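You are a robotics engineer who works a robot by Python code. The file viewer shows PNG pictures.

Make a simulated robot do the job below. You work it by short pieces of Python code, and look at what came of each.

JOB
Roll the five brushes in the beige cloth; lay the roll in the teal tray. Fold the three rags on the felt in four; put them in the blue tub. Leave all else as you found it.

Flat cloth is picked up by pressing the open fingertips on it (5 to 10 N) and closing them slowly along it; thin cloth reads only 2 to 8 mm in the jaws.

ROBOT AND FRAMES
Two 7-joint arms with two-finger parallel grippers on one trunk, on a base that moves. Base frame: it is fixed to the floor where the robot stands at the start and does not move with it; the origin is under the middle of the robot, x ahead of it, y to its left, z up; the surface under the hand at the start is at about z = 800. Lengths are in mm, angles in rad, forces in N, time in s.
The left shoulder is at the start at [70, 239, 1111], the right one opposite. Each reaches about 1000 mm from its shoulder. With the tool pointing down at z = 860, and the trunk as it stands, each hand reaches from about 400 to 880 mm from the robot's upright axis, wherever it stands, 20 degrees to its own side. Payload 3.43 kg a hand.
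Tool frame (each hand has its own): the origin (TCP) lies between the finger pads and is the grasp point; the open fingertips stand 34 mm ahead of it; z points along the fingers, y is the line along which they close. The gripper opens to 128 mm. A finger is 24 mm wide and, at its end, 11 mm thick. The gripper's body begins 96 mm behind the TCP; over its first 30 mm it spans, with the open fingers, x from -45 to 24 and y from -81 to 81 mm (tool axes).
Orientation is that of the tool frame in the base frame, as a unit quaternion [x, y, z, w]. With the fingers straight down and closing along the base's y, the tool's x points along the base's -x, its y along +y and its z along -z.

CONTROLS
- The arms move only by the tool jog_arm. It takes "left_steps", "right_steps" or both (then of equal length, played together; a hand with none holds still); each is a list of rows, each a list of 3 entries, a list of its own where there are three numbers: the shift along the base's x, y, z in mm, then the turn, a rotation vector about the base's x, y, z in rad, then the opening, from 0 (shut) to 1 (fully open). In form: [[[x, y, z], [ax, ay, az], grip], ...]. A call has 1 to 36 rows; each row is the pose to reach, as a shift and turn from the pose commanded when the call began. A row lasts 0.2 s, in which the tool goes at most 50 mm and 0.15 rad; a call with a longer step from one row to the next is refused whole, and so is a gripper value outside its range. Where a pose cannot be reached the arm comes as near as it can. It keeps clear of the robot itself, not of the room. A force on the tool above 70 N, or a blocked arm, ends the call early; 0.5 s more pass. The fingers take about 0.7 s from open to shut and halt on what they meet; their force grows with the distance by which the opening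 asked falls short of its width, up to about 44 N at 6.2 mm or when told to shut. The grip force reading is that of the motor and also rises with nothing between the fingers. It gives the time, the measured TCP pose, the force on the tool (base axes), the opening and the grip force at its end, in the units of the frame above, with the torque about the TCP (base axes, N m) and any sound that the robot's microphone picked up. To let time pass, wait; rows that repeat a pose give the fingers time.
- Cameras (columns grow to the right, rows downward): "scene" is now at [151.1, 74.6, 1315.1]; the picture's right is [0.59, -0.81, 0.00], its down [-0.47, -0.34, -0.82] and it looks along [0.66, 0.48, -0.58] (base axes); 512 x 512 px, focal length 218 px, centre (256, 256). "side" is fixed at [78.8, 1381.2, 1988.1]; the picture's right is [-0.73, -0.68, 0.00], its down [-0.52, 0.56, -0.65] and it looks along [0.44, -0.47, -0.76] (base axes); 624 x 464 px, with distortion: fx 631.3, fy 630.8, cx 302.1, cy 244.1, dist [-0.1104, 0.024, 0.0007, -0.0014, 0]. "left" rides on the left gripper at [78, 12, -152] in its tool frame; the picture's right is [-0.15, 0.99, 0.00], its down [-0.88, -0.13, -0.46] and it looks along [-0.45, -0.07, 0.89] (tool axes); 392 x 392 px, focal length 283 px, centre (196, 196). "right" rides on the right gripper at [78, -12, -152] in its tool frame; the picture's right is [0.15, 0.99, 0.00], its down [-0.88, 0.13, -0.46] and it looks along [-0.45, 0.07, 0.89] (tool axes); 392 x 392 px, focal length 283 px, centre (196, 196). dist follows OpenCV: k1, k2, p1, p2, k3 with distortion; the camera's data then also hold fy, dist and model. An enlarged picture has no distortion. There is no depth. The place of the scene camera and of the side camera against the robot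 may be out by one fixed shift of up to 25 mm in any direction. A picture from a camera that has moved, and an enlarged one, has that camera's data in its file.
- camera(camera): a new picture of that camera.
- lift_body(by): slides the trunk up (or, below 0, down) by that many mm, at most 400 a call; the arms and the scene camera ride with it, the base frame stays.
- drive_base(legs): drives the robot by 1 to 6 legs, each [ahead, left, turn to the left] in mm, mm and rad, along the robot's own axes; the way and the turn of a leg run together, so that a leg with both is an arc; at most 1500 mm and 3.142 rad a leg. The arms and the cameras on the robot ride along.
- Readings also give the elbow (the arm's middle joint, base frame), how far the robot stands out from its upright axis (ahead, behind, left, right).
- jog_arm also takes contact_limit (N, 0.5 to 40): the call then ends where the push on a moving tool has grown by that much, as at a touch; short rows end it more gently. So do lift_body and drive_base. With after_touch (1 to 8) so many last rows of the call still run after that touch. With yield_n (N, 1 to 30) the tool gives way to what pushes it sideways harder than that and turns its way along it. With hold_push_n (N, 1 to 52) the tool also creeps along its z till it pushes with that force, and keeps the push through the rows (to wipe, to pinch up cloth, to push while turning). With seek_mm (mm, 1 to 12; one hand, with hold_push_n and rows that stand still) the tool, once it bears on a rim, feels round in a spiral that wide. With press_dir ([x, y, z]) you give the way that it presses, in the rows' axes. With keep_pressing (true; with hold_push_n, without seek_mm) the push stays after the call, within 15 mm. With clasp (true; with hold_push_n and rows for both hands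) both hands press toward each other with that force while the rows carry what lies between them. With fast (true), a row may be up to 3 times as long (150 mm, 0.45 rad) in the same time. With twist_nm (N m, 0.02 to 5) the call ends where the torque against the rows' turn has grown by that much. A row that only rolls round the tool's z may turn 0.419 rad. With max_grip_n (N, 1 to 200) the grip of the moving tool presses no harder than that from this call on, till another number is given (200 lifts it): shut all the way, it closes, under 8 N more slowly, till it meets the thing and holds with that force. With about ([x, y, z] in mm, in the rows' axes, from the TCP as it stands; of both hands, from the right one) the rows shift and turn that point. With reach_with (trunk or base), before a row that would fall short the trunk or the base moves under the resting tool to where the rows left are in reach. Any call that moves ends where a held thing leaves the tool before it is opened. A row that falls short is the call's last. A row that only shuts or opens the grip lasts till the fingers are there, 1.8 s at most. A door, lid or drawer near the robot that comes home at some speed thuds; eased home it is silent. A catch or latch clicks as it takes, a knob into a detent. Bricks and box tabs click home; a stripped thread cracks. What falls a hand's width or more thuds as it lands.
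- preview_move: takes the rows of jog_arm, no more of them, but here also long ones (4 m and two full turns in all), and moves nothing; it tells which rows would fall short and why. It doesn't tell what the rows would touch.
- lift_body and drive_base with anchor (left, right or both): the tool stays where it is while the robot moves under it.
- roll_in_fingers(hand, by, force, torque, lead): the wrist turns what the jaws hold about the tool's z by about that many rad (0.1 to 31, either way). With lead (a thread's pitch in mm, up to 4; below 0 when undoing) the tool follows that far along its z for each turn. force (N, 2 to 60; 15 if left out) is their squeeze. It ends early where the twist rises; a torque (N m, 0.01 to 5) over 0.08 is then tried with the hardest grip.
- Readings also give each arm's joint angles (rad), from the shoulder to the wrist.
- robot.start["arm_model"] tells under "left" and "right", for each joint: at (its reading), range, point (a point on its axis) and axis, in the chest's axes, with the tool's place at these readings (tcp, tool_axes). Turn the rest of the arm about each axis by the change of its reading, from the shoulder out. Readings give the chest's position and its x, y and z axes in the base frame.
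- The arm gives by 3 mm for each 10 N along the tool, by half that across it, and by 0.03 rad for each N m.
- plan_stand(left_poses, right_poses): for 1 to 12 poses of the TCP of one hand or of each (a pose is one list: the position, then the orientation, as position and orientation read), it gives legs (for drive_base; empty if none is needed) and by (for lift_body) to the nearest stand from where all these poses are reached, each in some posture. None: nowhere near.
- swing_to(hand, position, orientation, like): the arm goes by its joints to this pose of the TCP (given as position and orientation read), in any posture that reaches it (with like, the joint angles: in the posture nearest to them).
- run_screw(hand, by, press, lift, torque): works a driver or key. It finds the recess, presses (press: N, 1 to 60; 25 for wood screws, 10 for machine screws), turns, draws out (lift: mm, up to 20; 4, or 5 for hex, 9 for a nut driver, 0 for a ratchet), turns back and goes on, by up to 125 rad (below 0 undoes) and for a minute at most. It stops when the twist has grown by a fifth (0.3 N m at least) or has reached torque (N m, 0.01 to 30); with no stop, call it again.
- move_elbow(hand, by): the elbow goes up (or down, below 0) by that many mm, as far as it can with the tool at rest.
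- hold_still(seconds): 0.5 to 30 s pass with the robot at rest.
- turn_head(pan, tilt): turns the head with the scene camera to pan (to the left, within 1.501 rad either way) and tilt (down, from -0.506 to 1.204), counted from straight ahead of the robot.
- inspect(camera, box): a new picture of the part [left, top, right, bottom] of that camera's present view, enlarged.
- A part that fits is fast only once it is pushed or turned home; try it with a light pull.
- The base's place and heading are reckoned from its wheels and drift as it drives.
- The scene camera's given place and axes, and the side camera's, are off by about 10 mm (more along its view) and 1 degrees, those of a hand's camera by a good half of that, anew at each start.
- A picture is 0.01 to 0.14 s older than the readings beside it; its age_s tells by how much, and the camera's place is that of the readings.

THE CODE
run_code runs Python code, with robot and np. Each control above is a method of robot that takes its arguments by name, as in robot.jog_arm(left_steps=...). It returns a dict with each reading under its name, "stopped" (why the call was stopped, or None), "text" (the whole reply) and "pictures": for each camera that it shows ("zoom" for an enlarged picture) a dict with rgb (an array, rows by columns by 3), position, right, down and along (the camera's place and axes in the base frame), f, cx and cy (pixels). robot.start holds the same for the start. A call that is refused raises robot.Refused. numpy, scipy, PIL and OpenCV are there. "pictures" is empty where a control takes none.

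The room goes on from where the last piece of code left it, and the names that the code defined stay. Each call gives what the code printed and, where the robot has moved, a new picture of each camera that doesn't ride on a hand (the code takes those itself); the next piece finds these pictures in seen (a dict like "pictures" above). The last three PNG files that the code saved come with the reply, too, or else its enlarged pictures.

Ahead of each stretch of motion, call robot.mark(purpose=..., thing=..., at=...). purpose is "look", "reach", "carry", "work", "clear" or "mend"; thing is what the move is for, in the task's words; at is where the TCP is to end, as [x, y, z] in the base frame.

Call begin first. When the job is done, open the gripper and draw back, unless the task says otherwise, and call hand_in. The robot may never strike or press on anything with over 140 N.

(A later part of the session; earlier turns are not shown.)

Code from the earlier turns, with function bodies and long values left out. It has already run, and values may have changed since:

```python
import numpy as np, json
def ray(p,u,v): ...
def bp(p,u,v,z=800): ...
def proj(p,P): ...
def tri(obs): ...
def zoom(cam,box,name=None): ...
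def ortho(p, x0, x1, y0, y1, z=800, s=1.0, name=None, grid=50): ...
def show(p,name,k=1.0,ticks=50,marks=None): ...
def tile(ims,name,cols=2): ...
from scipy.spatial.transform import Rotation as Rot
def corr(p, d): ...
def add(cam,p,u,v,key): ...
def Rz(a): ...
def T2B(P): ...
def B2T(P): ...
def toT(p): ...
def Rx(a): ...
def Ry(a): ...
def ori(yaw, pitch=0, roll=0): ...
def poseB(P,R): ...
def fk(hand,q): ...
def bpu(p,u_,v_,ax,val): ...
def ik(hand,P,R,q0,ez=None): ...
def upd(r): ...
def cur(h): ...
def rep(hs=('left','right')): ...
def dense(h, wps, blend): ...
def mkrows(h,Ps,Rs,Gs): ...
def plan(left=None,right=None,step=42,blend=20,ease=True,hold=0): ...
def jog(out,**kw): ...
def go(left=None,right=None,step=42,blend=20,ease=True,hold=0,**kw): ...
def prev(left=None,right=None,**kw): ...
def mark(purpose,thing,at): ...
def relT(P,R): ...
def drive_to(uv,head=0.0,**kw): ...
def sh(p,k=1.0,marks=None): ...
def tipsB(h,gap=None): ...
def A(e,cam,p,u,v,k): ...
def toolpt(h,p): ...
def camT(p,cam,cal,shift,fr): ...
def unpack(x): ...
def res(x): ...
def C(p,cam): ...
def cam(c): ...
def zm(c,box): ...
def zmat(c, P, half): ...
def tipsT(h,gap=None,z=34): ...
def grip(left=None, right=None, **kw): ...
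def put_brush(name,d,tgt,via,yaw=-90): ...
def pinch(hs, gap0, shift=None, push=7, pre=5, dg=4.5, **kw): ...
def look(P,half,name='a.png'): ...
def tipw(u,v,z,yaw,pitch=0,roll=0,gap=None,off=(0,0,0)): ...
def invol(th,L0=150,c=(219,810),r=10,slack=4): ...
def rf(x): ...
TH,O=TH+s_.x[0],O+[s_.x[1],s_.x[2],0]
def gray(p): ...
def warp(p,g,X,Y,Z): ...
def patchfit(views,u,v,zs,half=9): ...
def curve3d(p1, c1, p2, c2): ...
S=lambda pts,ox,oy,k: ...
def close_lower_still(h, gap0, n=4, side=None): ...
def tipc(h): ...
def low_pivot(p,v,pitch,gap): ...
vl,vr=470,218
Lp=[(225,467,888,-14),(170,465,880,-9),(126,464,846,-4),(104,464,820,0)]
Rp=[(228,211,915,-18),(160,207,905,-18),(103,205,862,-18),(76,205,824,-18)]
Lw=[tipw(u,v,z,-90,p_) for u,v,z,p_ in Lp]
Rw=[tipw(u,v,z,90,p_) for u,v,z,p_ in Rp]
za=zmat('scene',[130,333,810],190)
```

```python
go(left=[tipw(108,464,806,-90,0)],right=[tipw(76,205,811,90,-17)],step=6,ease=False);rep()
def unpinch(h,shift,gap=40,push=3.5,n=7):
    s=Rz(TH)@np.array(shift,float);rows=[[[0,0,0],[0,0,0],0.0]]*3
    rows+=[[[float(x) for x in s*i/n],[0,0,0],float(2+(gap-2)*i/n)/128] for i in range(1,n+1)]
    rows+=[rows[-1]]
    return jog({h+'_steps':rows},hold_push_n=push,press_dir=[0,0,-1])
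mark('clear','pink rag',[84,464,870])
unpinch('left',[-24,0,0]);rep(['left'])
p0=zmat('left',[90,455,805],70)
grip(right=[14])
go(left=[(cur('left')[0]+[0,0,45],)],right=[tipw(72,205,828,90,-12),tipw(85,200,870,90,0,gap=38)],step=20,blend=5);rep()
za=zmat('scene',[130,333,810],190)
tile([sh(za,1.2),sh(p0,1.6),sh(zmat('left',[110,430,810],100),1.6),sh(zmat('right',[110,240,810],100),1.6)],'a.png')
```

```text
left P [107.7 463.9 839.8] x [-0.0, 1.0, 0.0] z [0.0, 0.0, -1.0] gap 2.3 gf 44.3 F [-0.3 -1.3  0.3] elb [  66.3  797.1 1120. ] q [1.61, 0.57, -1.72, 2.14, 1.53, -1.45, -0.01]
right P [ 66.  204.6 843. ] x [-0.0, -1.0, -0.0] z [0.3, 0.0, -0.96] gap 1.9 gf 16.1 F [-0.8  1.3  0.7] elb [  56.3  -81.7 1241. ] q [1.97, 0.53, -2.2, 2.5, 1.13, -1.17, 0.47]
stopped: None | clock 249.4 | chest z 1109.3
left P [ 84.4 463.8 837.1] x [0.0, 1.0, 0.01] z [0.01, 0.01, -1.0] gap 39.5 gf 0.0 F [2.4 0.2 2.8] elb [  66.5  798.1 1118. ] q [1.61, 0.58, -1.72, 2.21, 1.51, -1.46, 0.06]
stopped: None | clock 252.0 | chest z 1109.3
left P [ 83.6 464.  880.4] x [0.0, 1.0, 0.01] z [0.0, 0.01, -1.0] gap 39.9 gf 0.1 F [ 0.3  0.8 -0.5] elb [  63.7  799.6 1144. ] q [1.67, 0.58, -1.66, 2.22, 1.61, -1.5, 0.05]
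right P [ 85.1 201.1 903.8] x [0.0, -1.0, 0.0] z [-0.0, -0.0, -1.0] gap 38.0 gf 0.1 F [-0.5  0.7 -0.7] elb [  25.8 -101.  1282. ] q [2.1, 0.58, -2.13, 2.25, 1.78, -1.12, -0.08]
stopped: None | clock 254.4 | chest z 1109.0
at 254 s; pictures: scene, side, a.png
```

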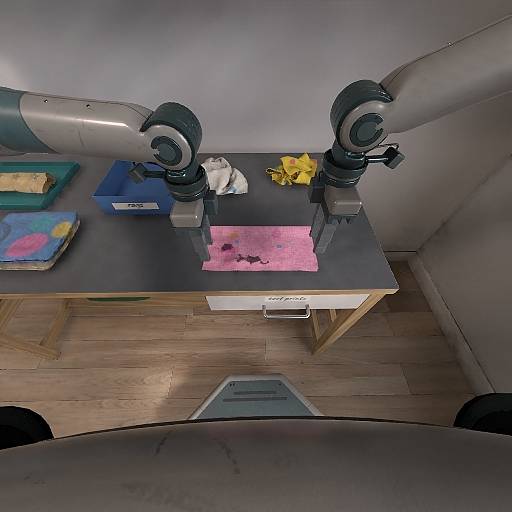

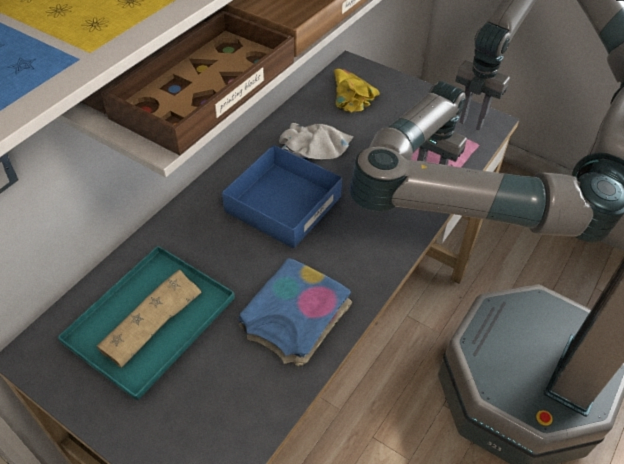

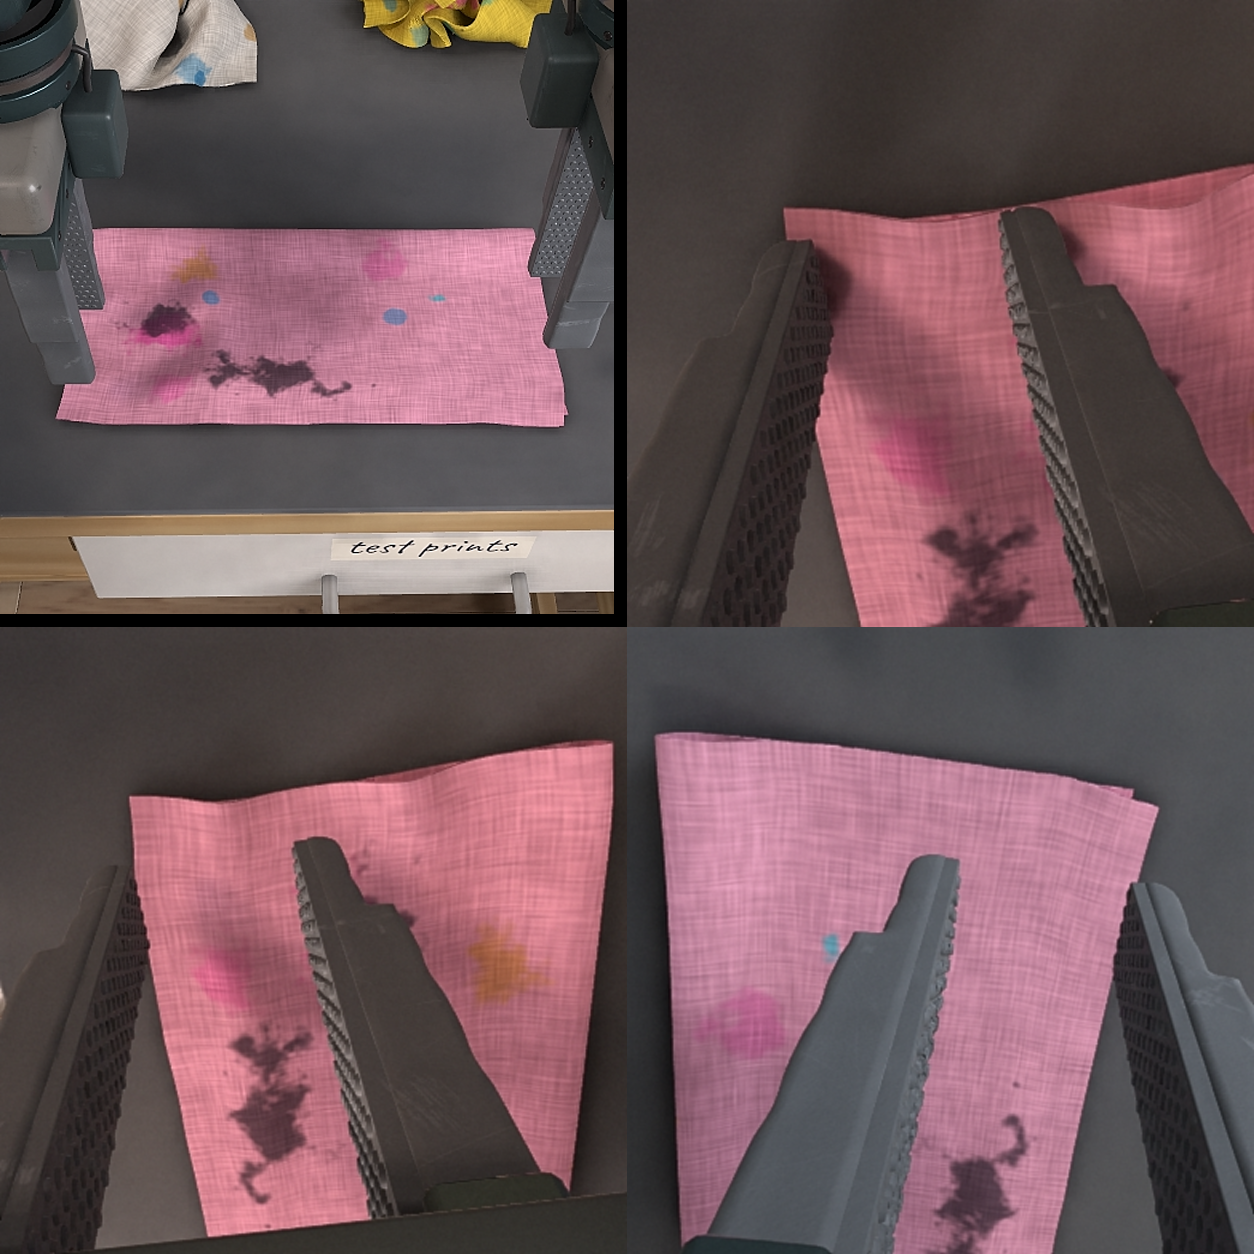

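```python
tile([ortho(zmat('scene',[130,333,810],190),30,220,160,510,803,2.4,None,20),ortho(cam('right'),30,220,160,320,803,2.4,None,10)],'a.png')
Lw=[tipw(130,420,880,-120,8,gap=38),tipw(184,240,860,-180,13),tipw(184,216,830,-180,13)]
Rw=[tipw(78,203,860,50,0,gap=40),tipw(72,205,850,0,0,3.5),tipw(72,205,825,0,0,3.5)]
prev(left=Lw,right=Rw,step=36)
```

```text
17 rows: every row is in reach
at 254 s; pictures: scene, side, a.png
```

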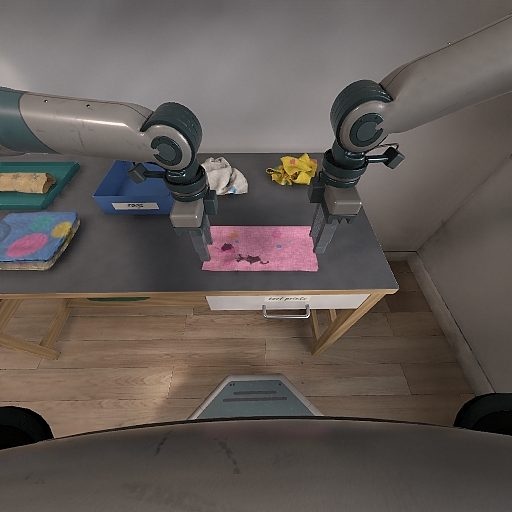

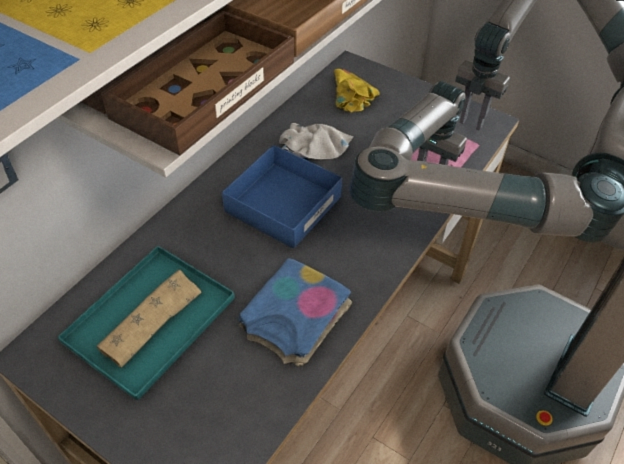

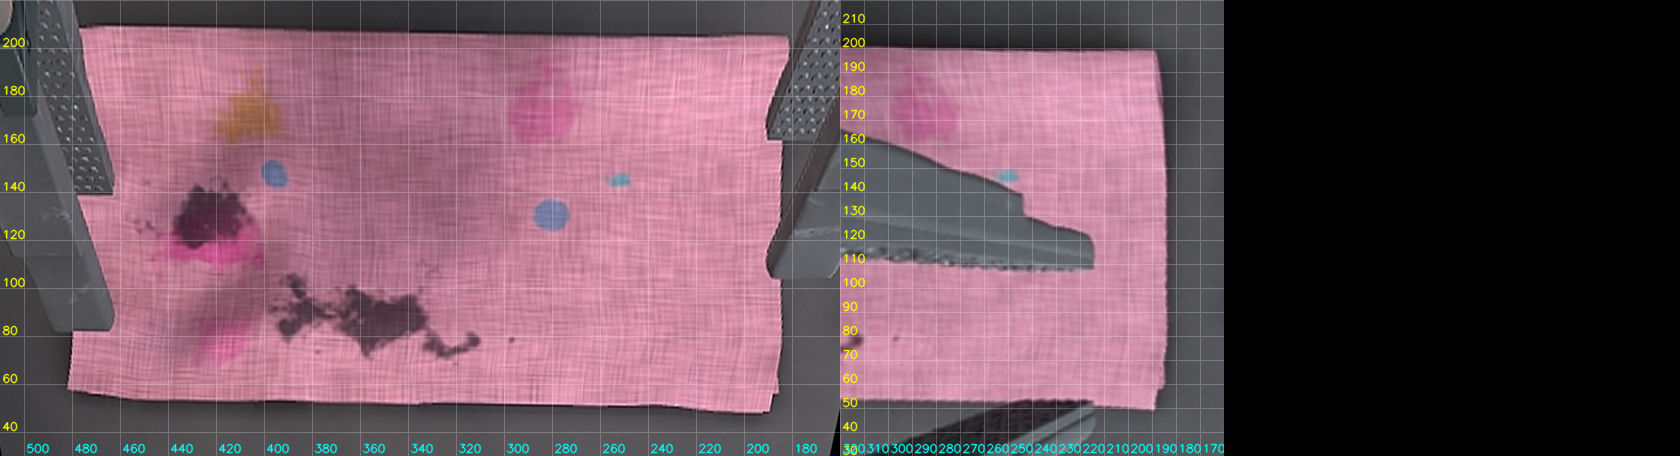

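```python
rep(['left','right'])
ps=cam('scene')
show(ps,'s.png',2)
```

```text
left P [ 83.6 464.  880.4] x [0.0, 1.0, 0.01] z [0.0, 0.01, -1.0] gap 39.9 gf 0.1 F [ 0.3  0.8 -0.5] elb [  63.7  799.6 1144. ] q [1.67, 0.58, -1.66, 2.22, 1.61, -1.5, 0.05]
right P [ 85.1 201.1 903.8] x [0.0, -1.0, 0.0] z [-0.0, -0.0, -1.0] gap 38.0 gf 0.1 F [-0.5  0.7 -0.7] elb [  25.8 -101.  1282. ] q [2.1, 0.58, -2.13, 2.25, 1.78, -1.12, -0.08]
stopped: None | clock 254.4 | chest z 1109.0
at 254 s; pictures: s.png
```

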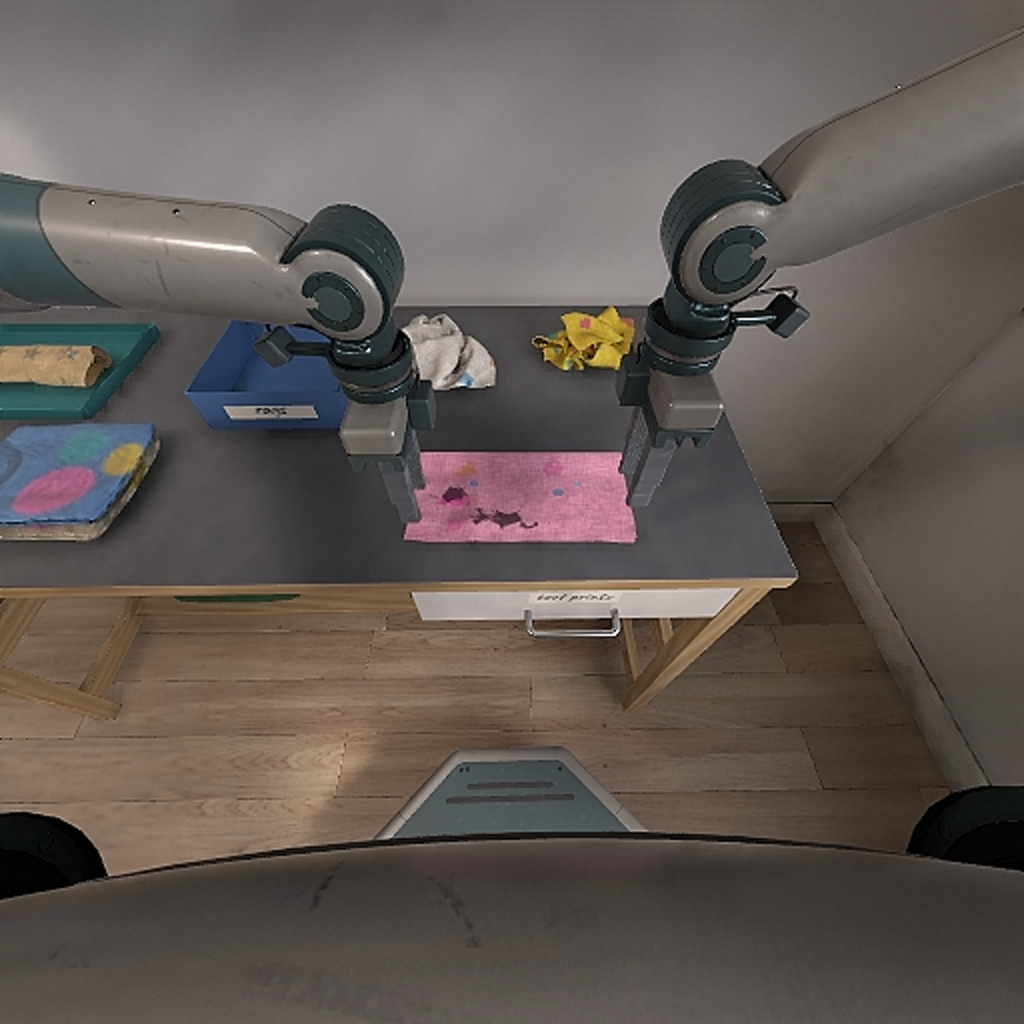

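```python
import time
Lw=[tipw(130,420,880,-120,8,gap=38),tipw(184,240,860,-180,13),tipw(184,216,830,-180,13)]
Rw=[tipw(78,203,860,50,0,gap=40),tipw(72,205,850,0,0,3.5),tipw(72,205,825,0,0,3.5)]
print(prev(left=Lw,right=Rw))
```

```text
15 rows: every row is in reach
None
at 254 s; pictures: scene, side
```

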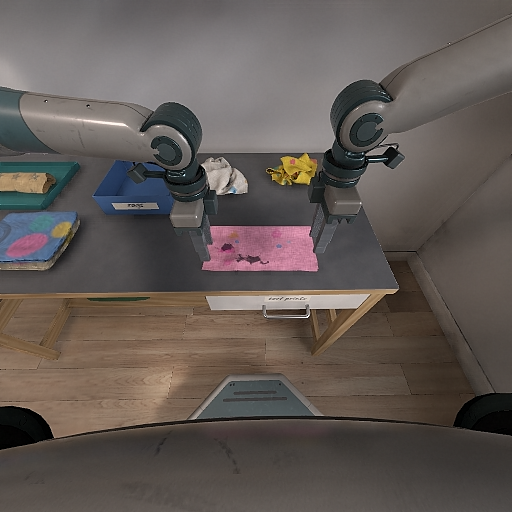

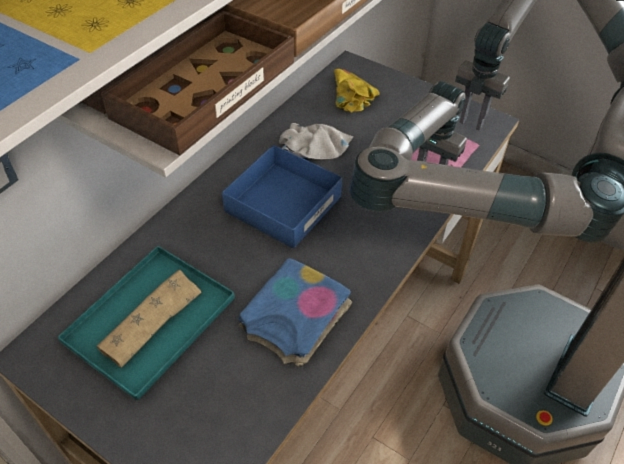

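```python
mark('reach','pink rag',Rw[-1][0])
go(left=Lw,right=Rw)
rep()
pl=cam('left');pr=cam('right')
tile([sh(pl,2,tipsT('left')),sh(pr,2,tipsT('right')),ortho(pr,20,160,140,280,801,5.6,None,10),ortho(pl,110,250,140,280,801,5.6,None,10)],'a.png',2)
```

```text
left P [191.4 215.7 863.6] x [0.97, 0.0, -0.23] z [-0.23, 0.0, -0.97] gap 39.9 gf 0.0 F [0.1 0.7 0. ] elb [ 116.4  531.6 1096. ] q [1.54, -0.06, -1.56, 1.24, 1.75, -1.64, -1.84]
right P [ 71.9 201.7 858.9] x [-1.0, -0.0, -0.0] z [0.0, 0.06, -1.0] gap 38.0 gf 0.1 F [ 0.3 -0.   0.3] elb [  34.4 -110.5 1251. ] q [2.02, 0.61, -2.17, 2.3, 1.63, -1.03, 1.58]
stopped: None | clock 258.1 | chest z 1108.5
at 258 s; pictures: scene, side, a.png
```

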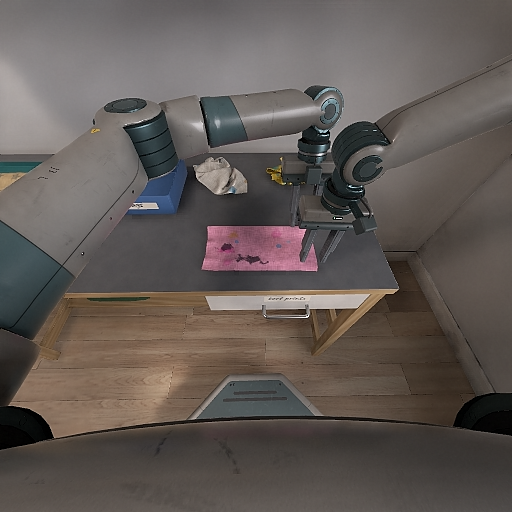

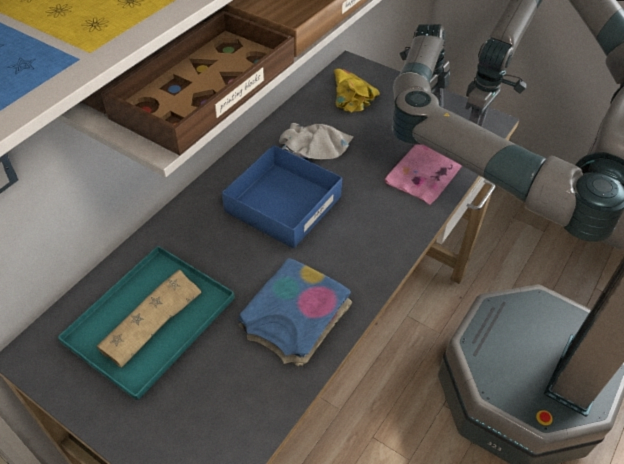

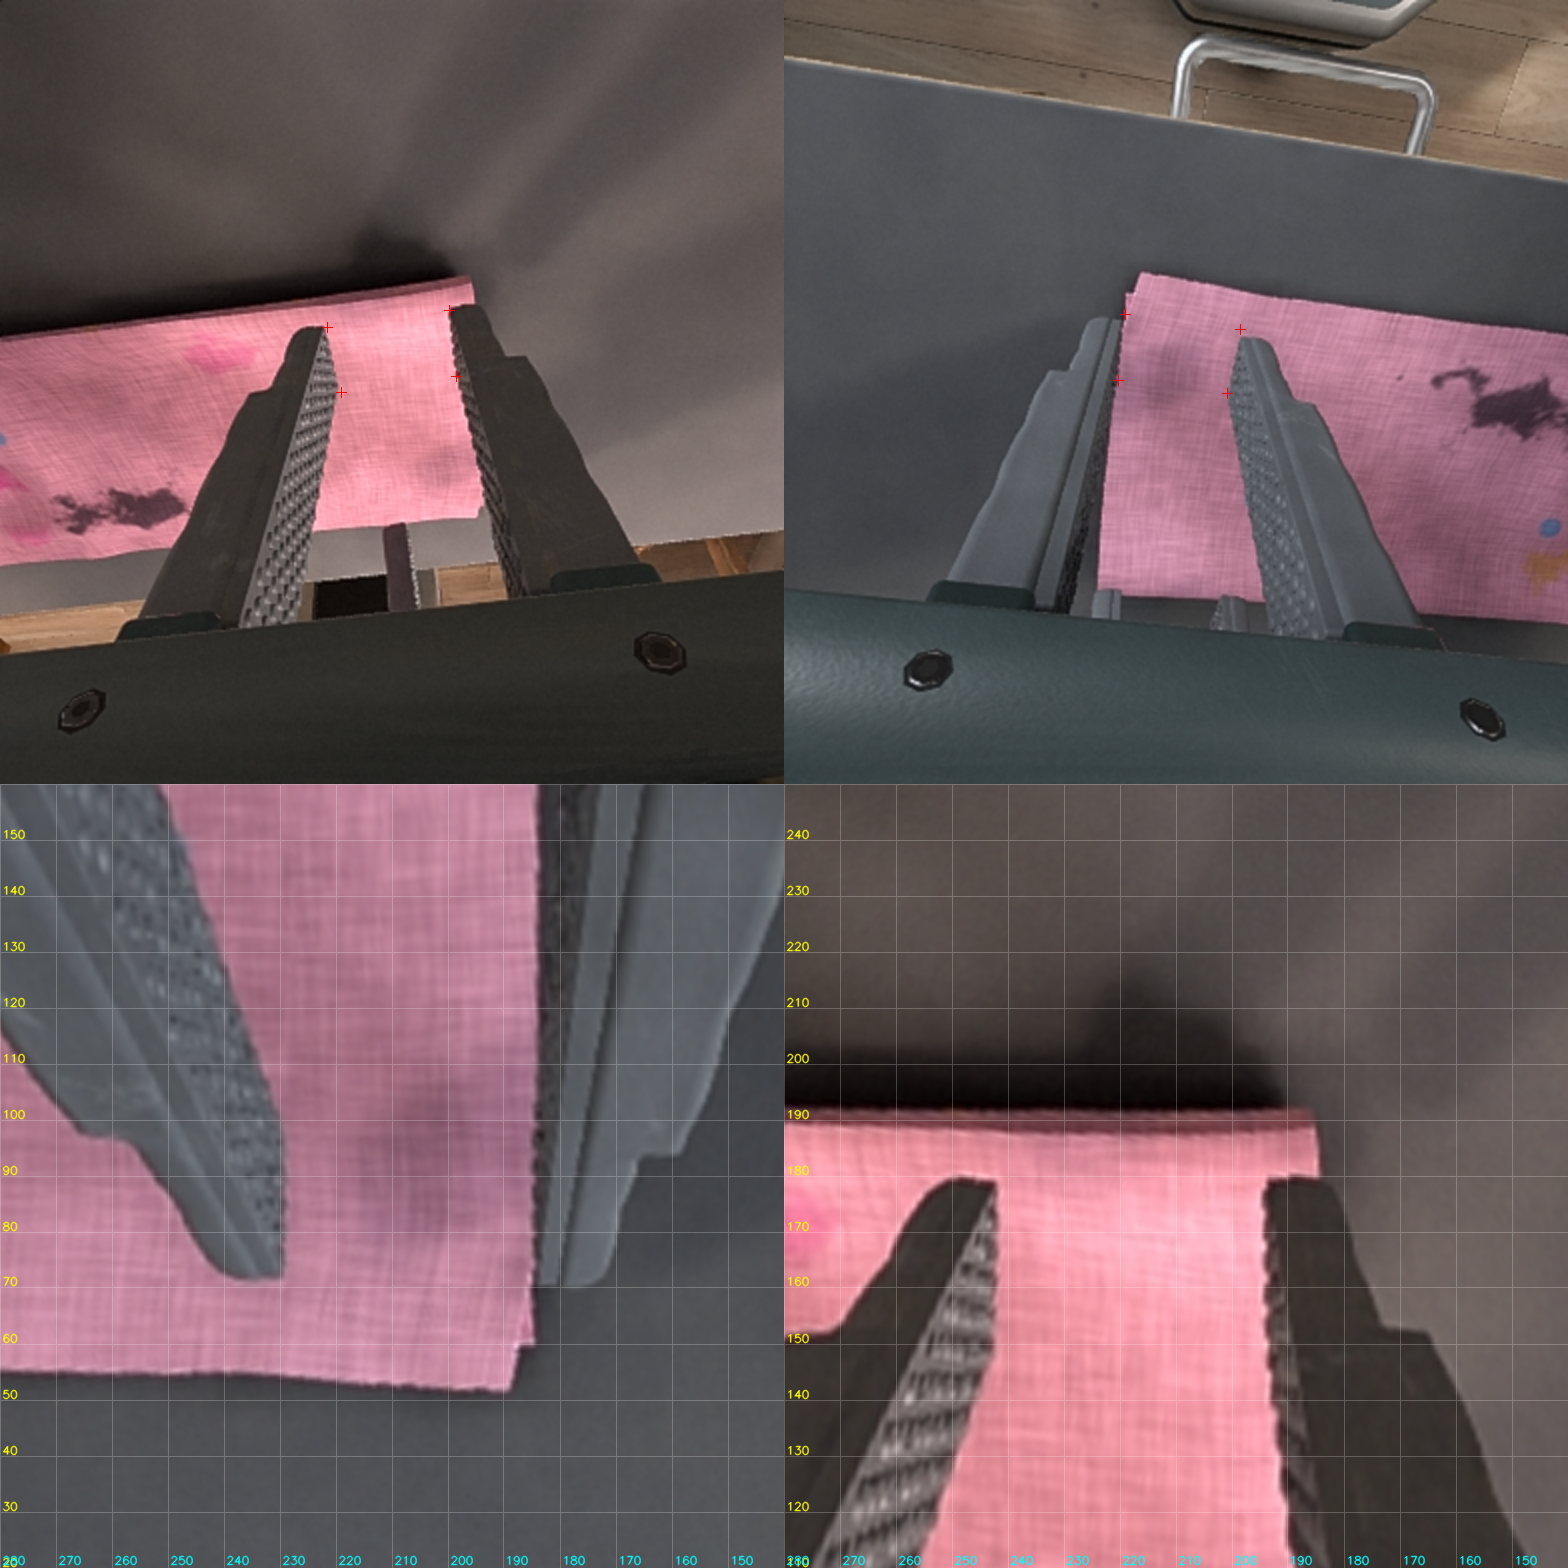

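```python
def edgepinch(specs,push=7,pre=5,dg=4.0,dz=2.9,**kw):
    # specs: hand -> (sign of tool y on which the still (inner) finger is, gap0); tool tilts so the outer tip stays dz lower
    o={}
    for h,(s,g0) in specs.items():
        P,R=cur(h);y=R[:,1]*s     # towards inner finger
        piv=P+R[:,2]*34+y*g0/2
        a0=np.arcsin(y[2]);yh=np.array([y[0],y[1],0]);yh/=np.linalg.norm(yh);ax=np.cross(yh,[0,0,1])
        rows=[[[0,0,0],[0,0,0],g0/128]]*pre
        for g in list(np.linspace(g0,2,int(round(g0/dg))+1)[1:])+[0,0]:
            ge=max(g,3);a=np.arcsin(dz/(ge+10));dR=Rot.from_rotvec(ax*(a-a0)).as_matrix();R2=dR@R
            P2=piv-R2[:,2]*34-s*R2[:,1]*ge/2
            rows.append([[float(x) for x in Rz(TH)@(P2-P)],[float(x) for x in Rz(TH)@(ax*(a-a0))],float(0 if g<=2 else g)/128])
        o[h+'_steps']=rows
    n=max(len(r) for r in o.values())
    for k in o:o[k]=o[k]+[o[k][-1]]*(n-len(o[k]))
    return jog(o,hold_push_n=push,press_dir=[0,0,-1],**kw)
w=tipw(73,202.5,805,0,0,3.3,gap=43)
mark('reach','pink rag',w[0])
go(right=[w],left=[tipw(181,214,812,-180,13,gap=40)],step=12)
rep()
pl=cam('left');pr=cam('right')
tile([sh(pl,2,tipsT('left')),sh(pr,2,tipsT('right')),ortho(pr,20,160,140,280,801,5.6,None,10),ortho(pl,110,250,140,280,801,5.6,None,10)],'a.png',2)
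```

```text
left P [188.8 214.5 845.1] x [0.97, 0.0, -0.23] z [-0.23, -0.0, -0.97] gap 39.9 gf 0.0 F [ 1.2  0.6 -0.2] elb [ 116.4  531.7 1084. ] q [1.51, -0.06, -1.57, 1.24, 1.73, -1.62, -1.83]
right P [ 72.7 201.2 838.6] x [-1.0, -0.0, -0.0] z [0.0, 0.06, -1.0] gap 42.2 gf 0.0 F [0.2 0.2 0.4] elb [  41.8 -108.7 1237. ] q [1.98, 0.6, -2.19, 2.3, 1.58, -1.02, 1.6]
stopped: None | clock 260.0 | chest z 1108.4
at 260 s; pictures: scene, side, a.png
```

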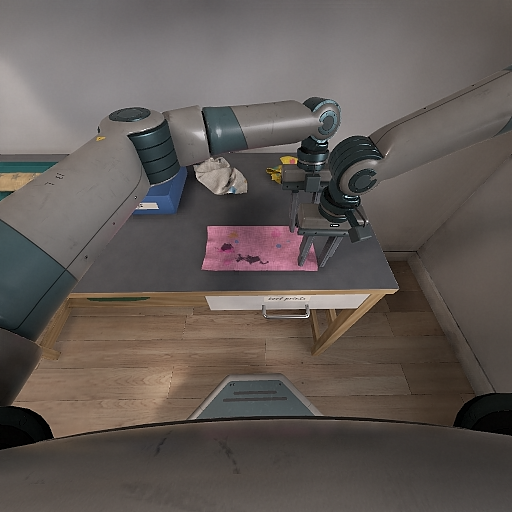

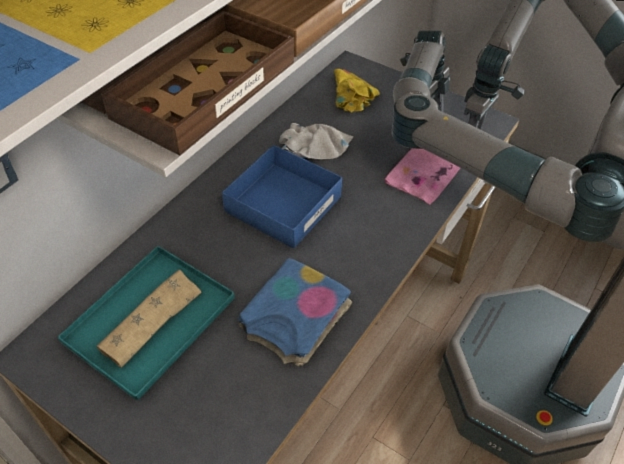

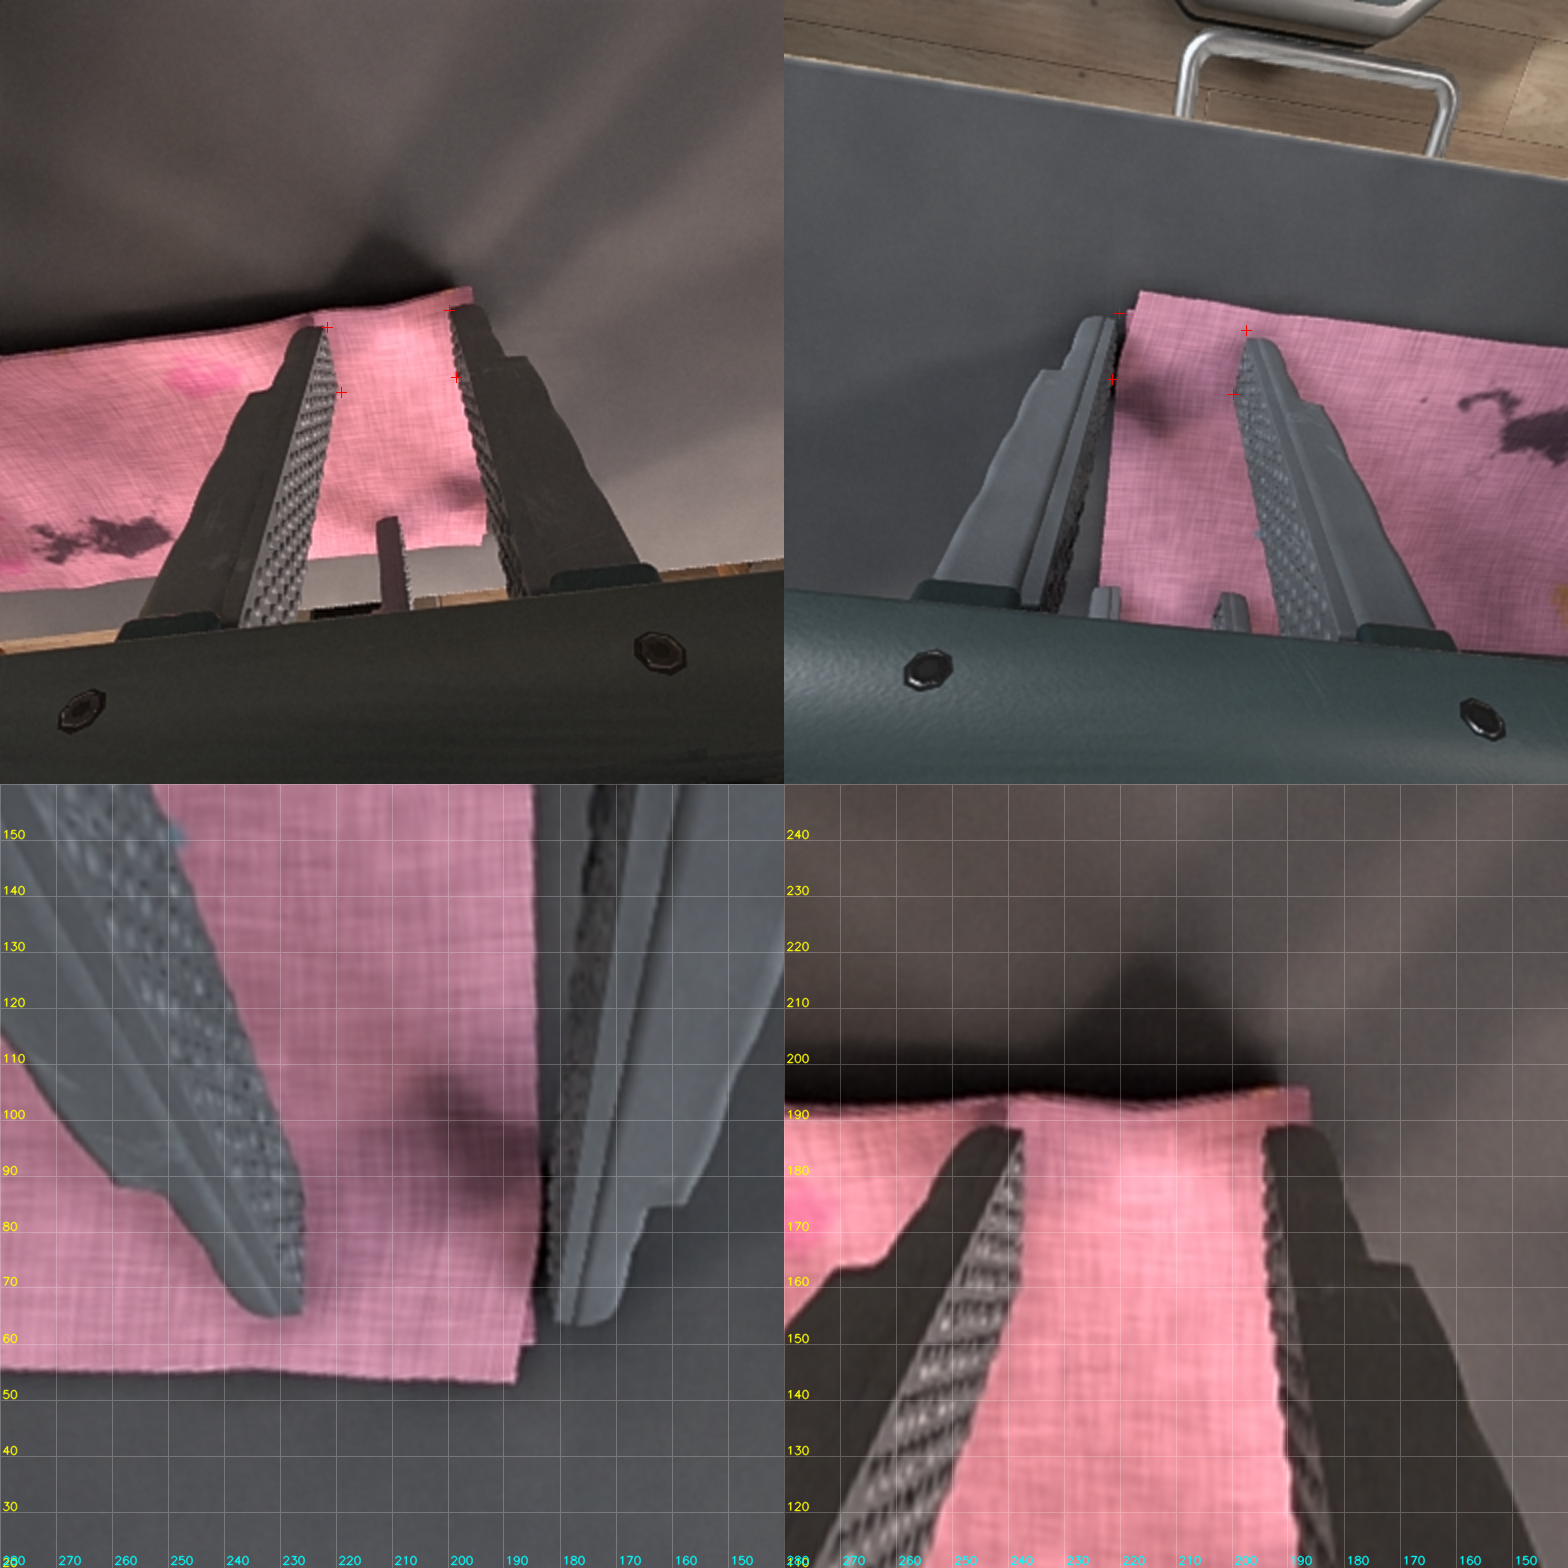

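```python
mark('work','pink rag',[73,220,836])
edgepinch({'right':(1,42)},push=7,pre=4)
rep()
pl=cam('left');pr=cam('right')
tile([sh(pl,2,tipsT('left')),sh(pr,2,tipsT('right')),sh(zmat('scene',[100,215,810],90)),sh(zmat('right',tipc('right'),50))],'a.png',2)
```

```text
left P [188.8 214.7 845. ] x [0.97, 0.0, -0.23] z [-0.23, 0.0, -0.97] gap 39.9 gf 0.0 F [ 1.   0.1 -1.1] elb [ 116.4  531.7 1084. ] q [1.51, -0.06, -1.57, 1.24, 1.73, -1.62, -1.84]
right P [ 74.  214.9 835.8] x [-1.0, 0.0, 0.0] z [-0.0, 0.22, -0.97] gap 3.0 gf 44.2 F [ 1.6 -1.5  5.6] elb [  28.6 -140.  1212. ] q [1.92, 0.69, -2.15, 2.3, 1.55, -0.91, 1.54]
stopped: None | clock 263.5 | chest z 1108.4
at 264 s; pictures: scene, side, a.png
```

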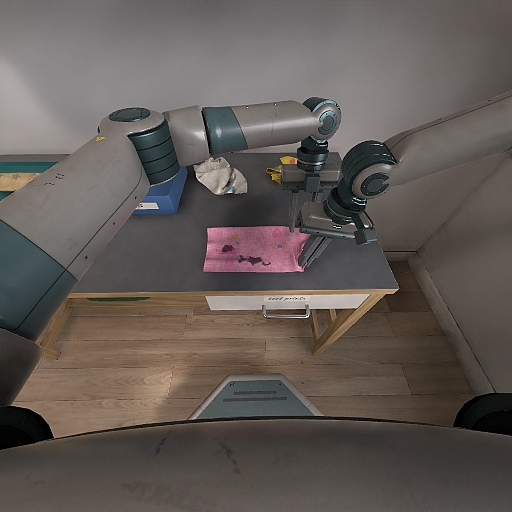

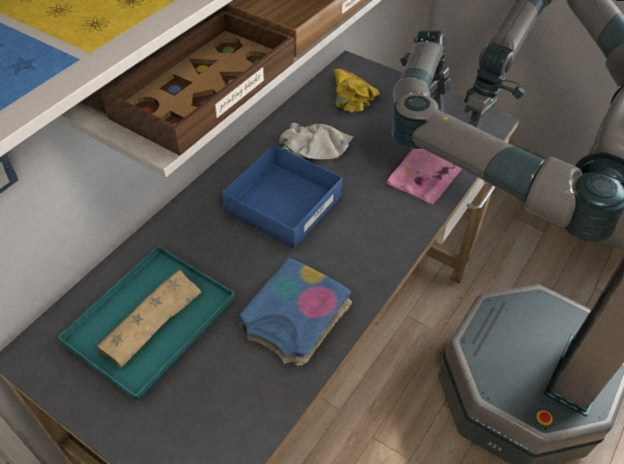

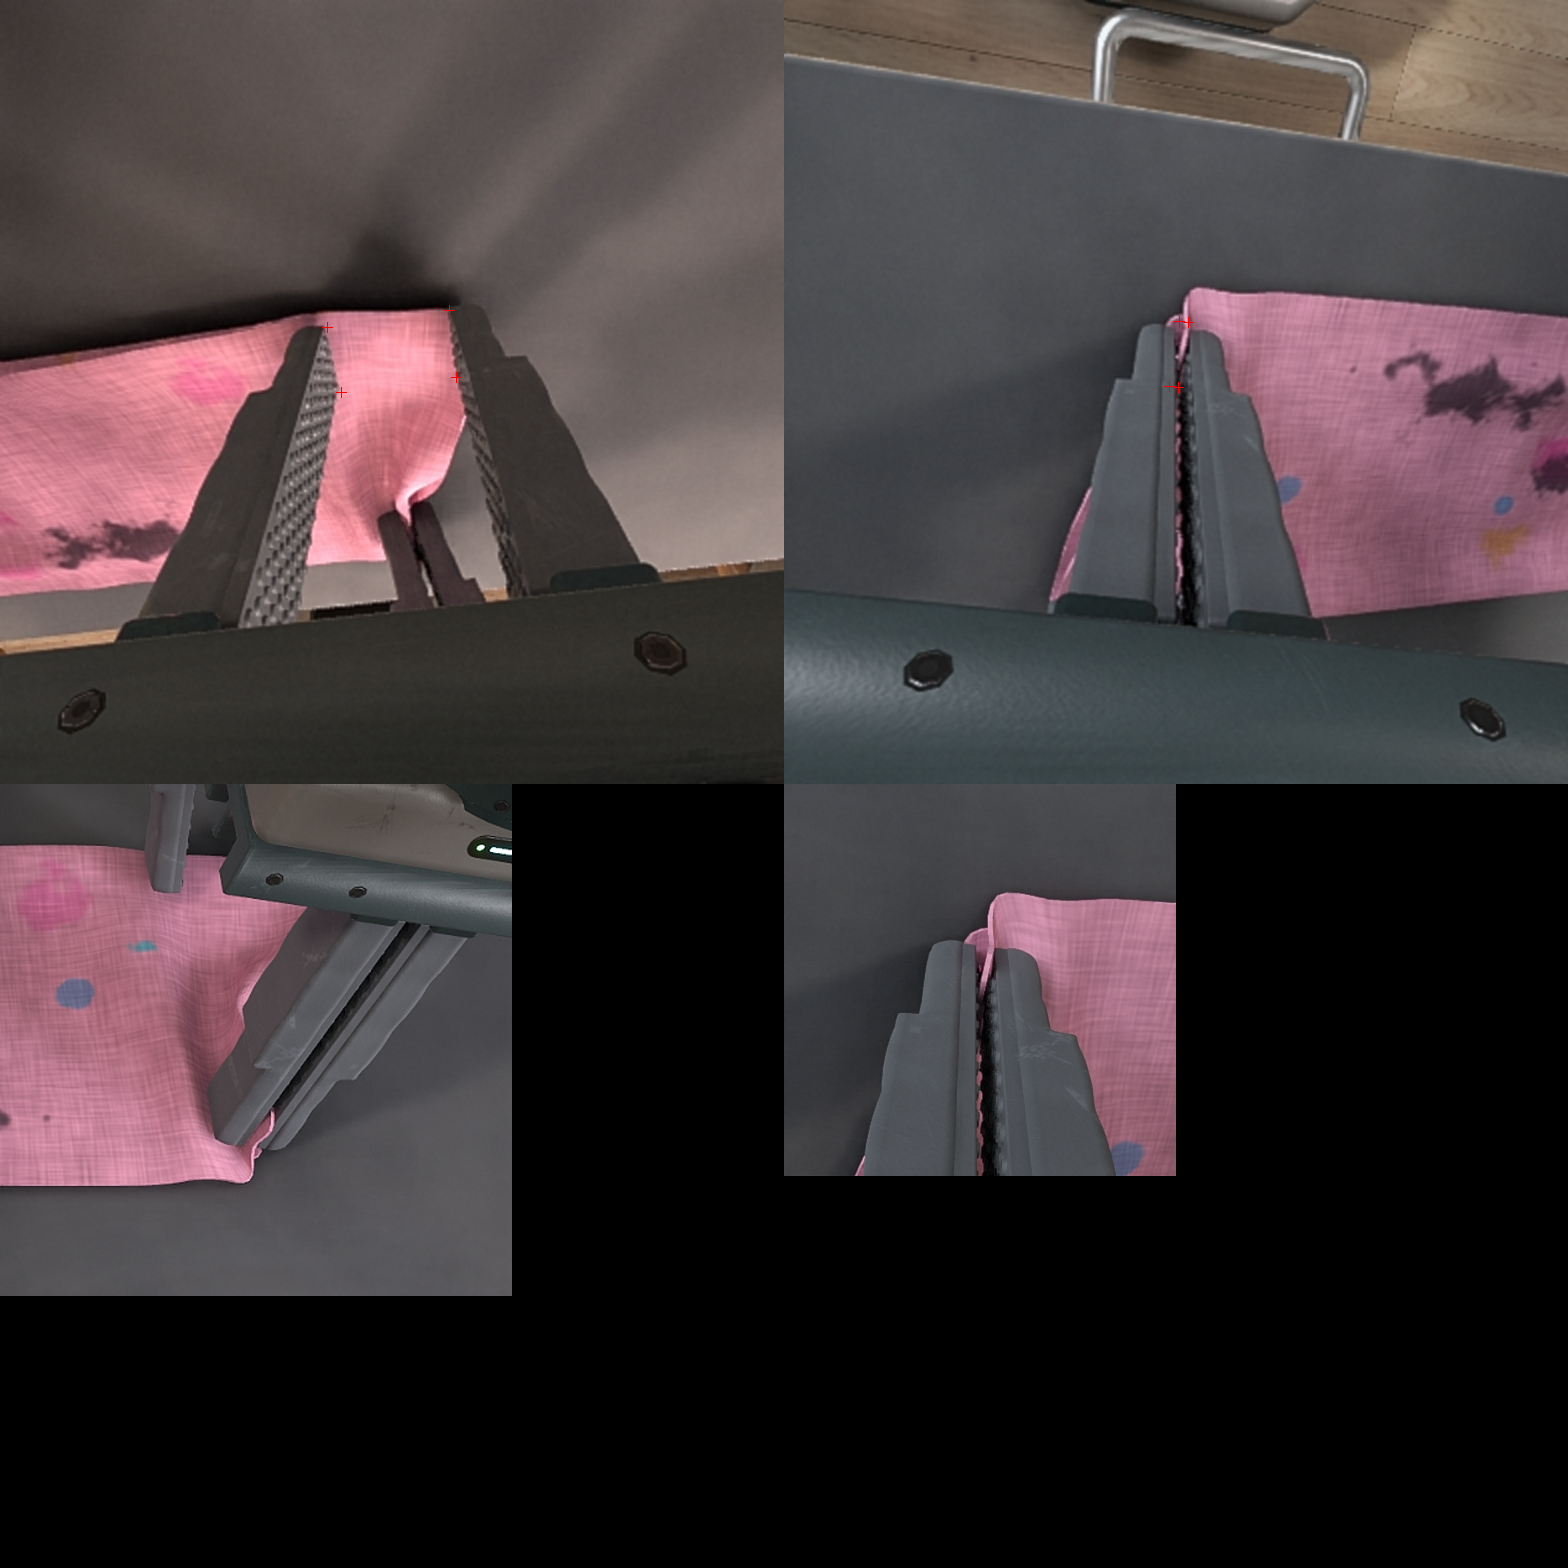

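```python
ps=zmat('scene',[125,330,800],190)
tile([ortho(ps,20,240,150,510,801,2.4,None,20),ortho(pl,110,250,140,280,801,5.6,None,10),sh(zmat('right',tipc('right')+[-12,0,0],20),2),sh(zmat('left',tipc('right')+[12,0,0],30),2)],'a.png',2)
```

```text
at 264 s; pictures: a.png
```

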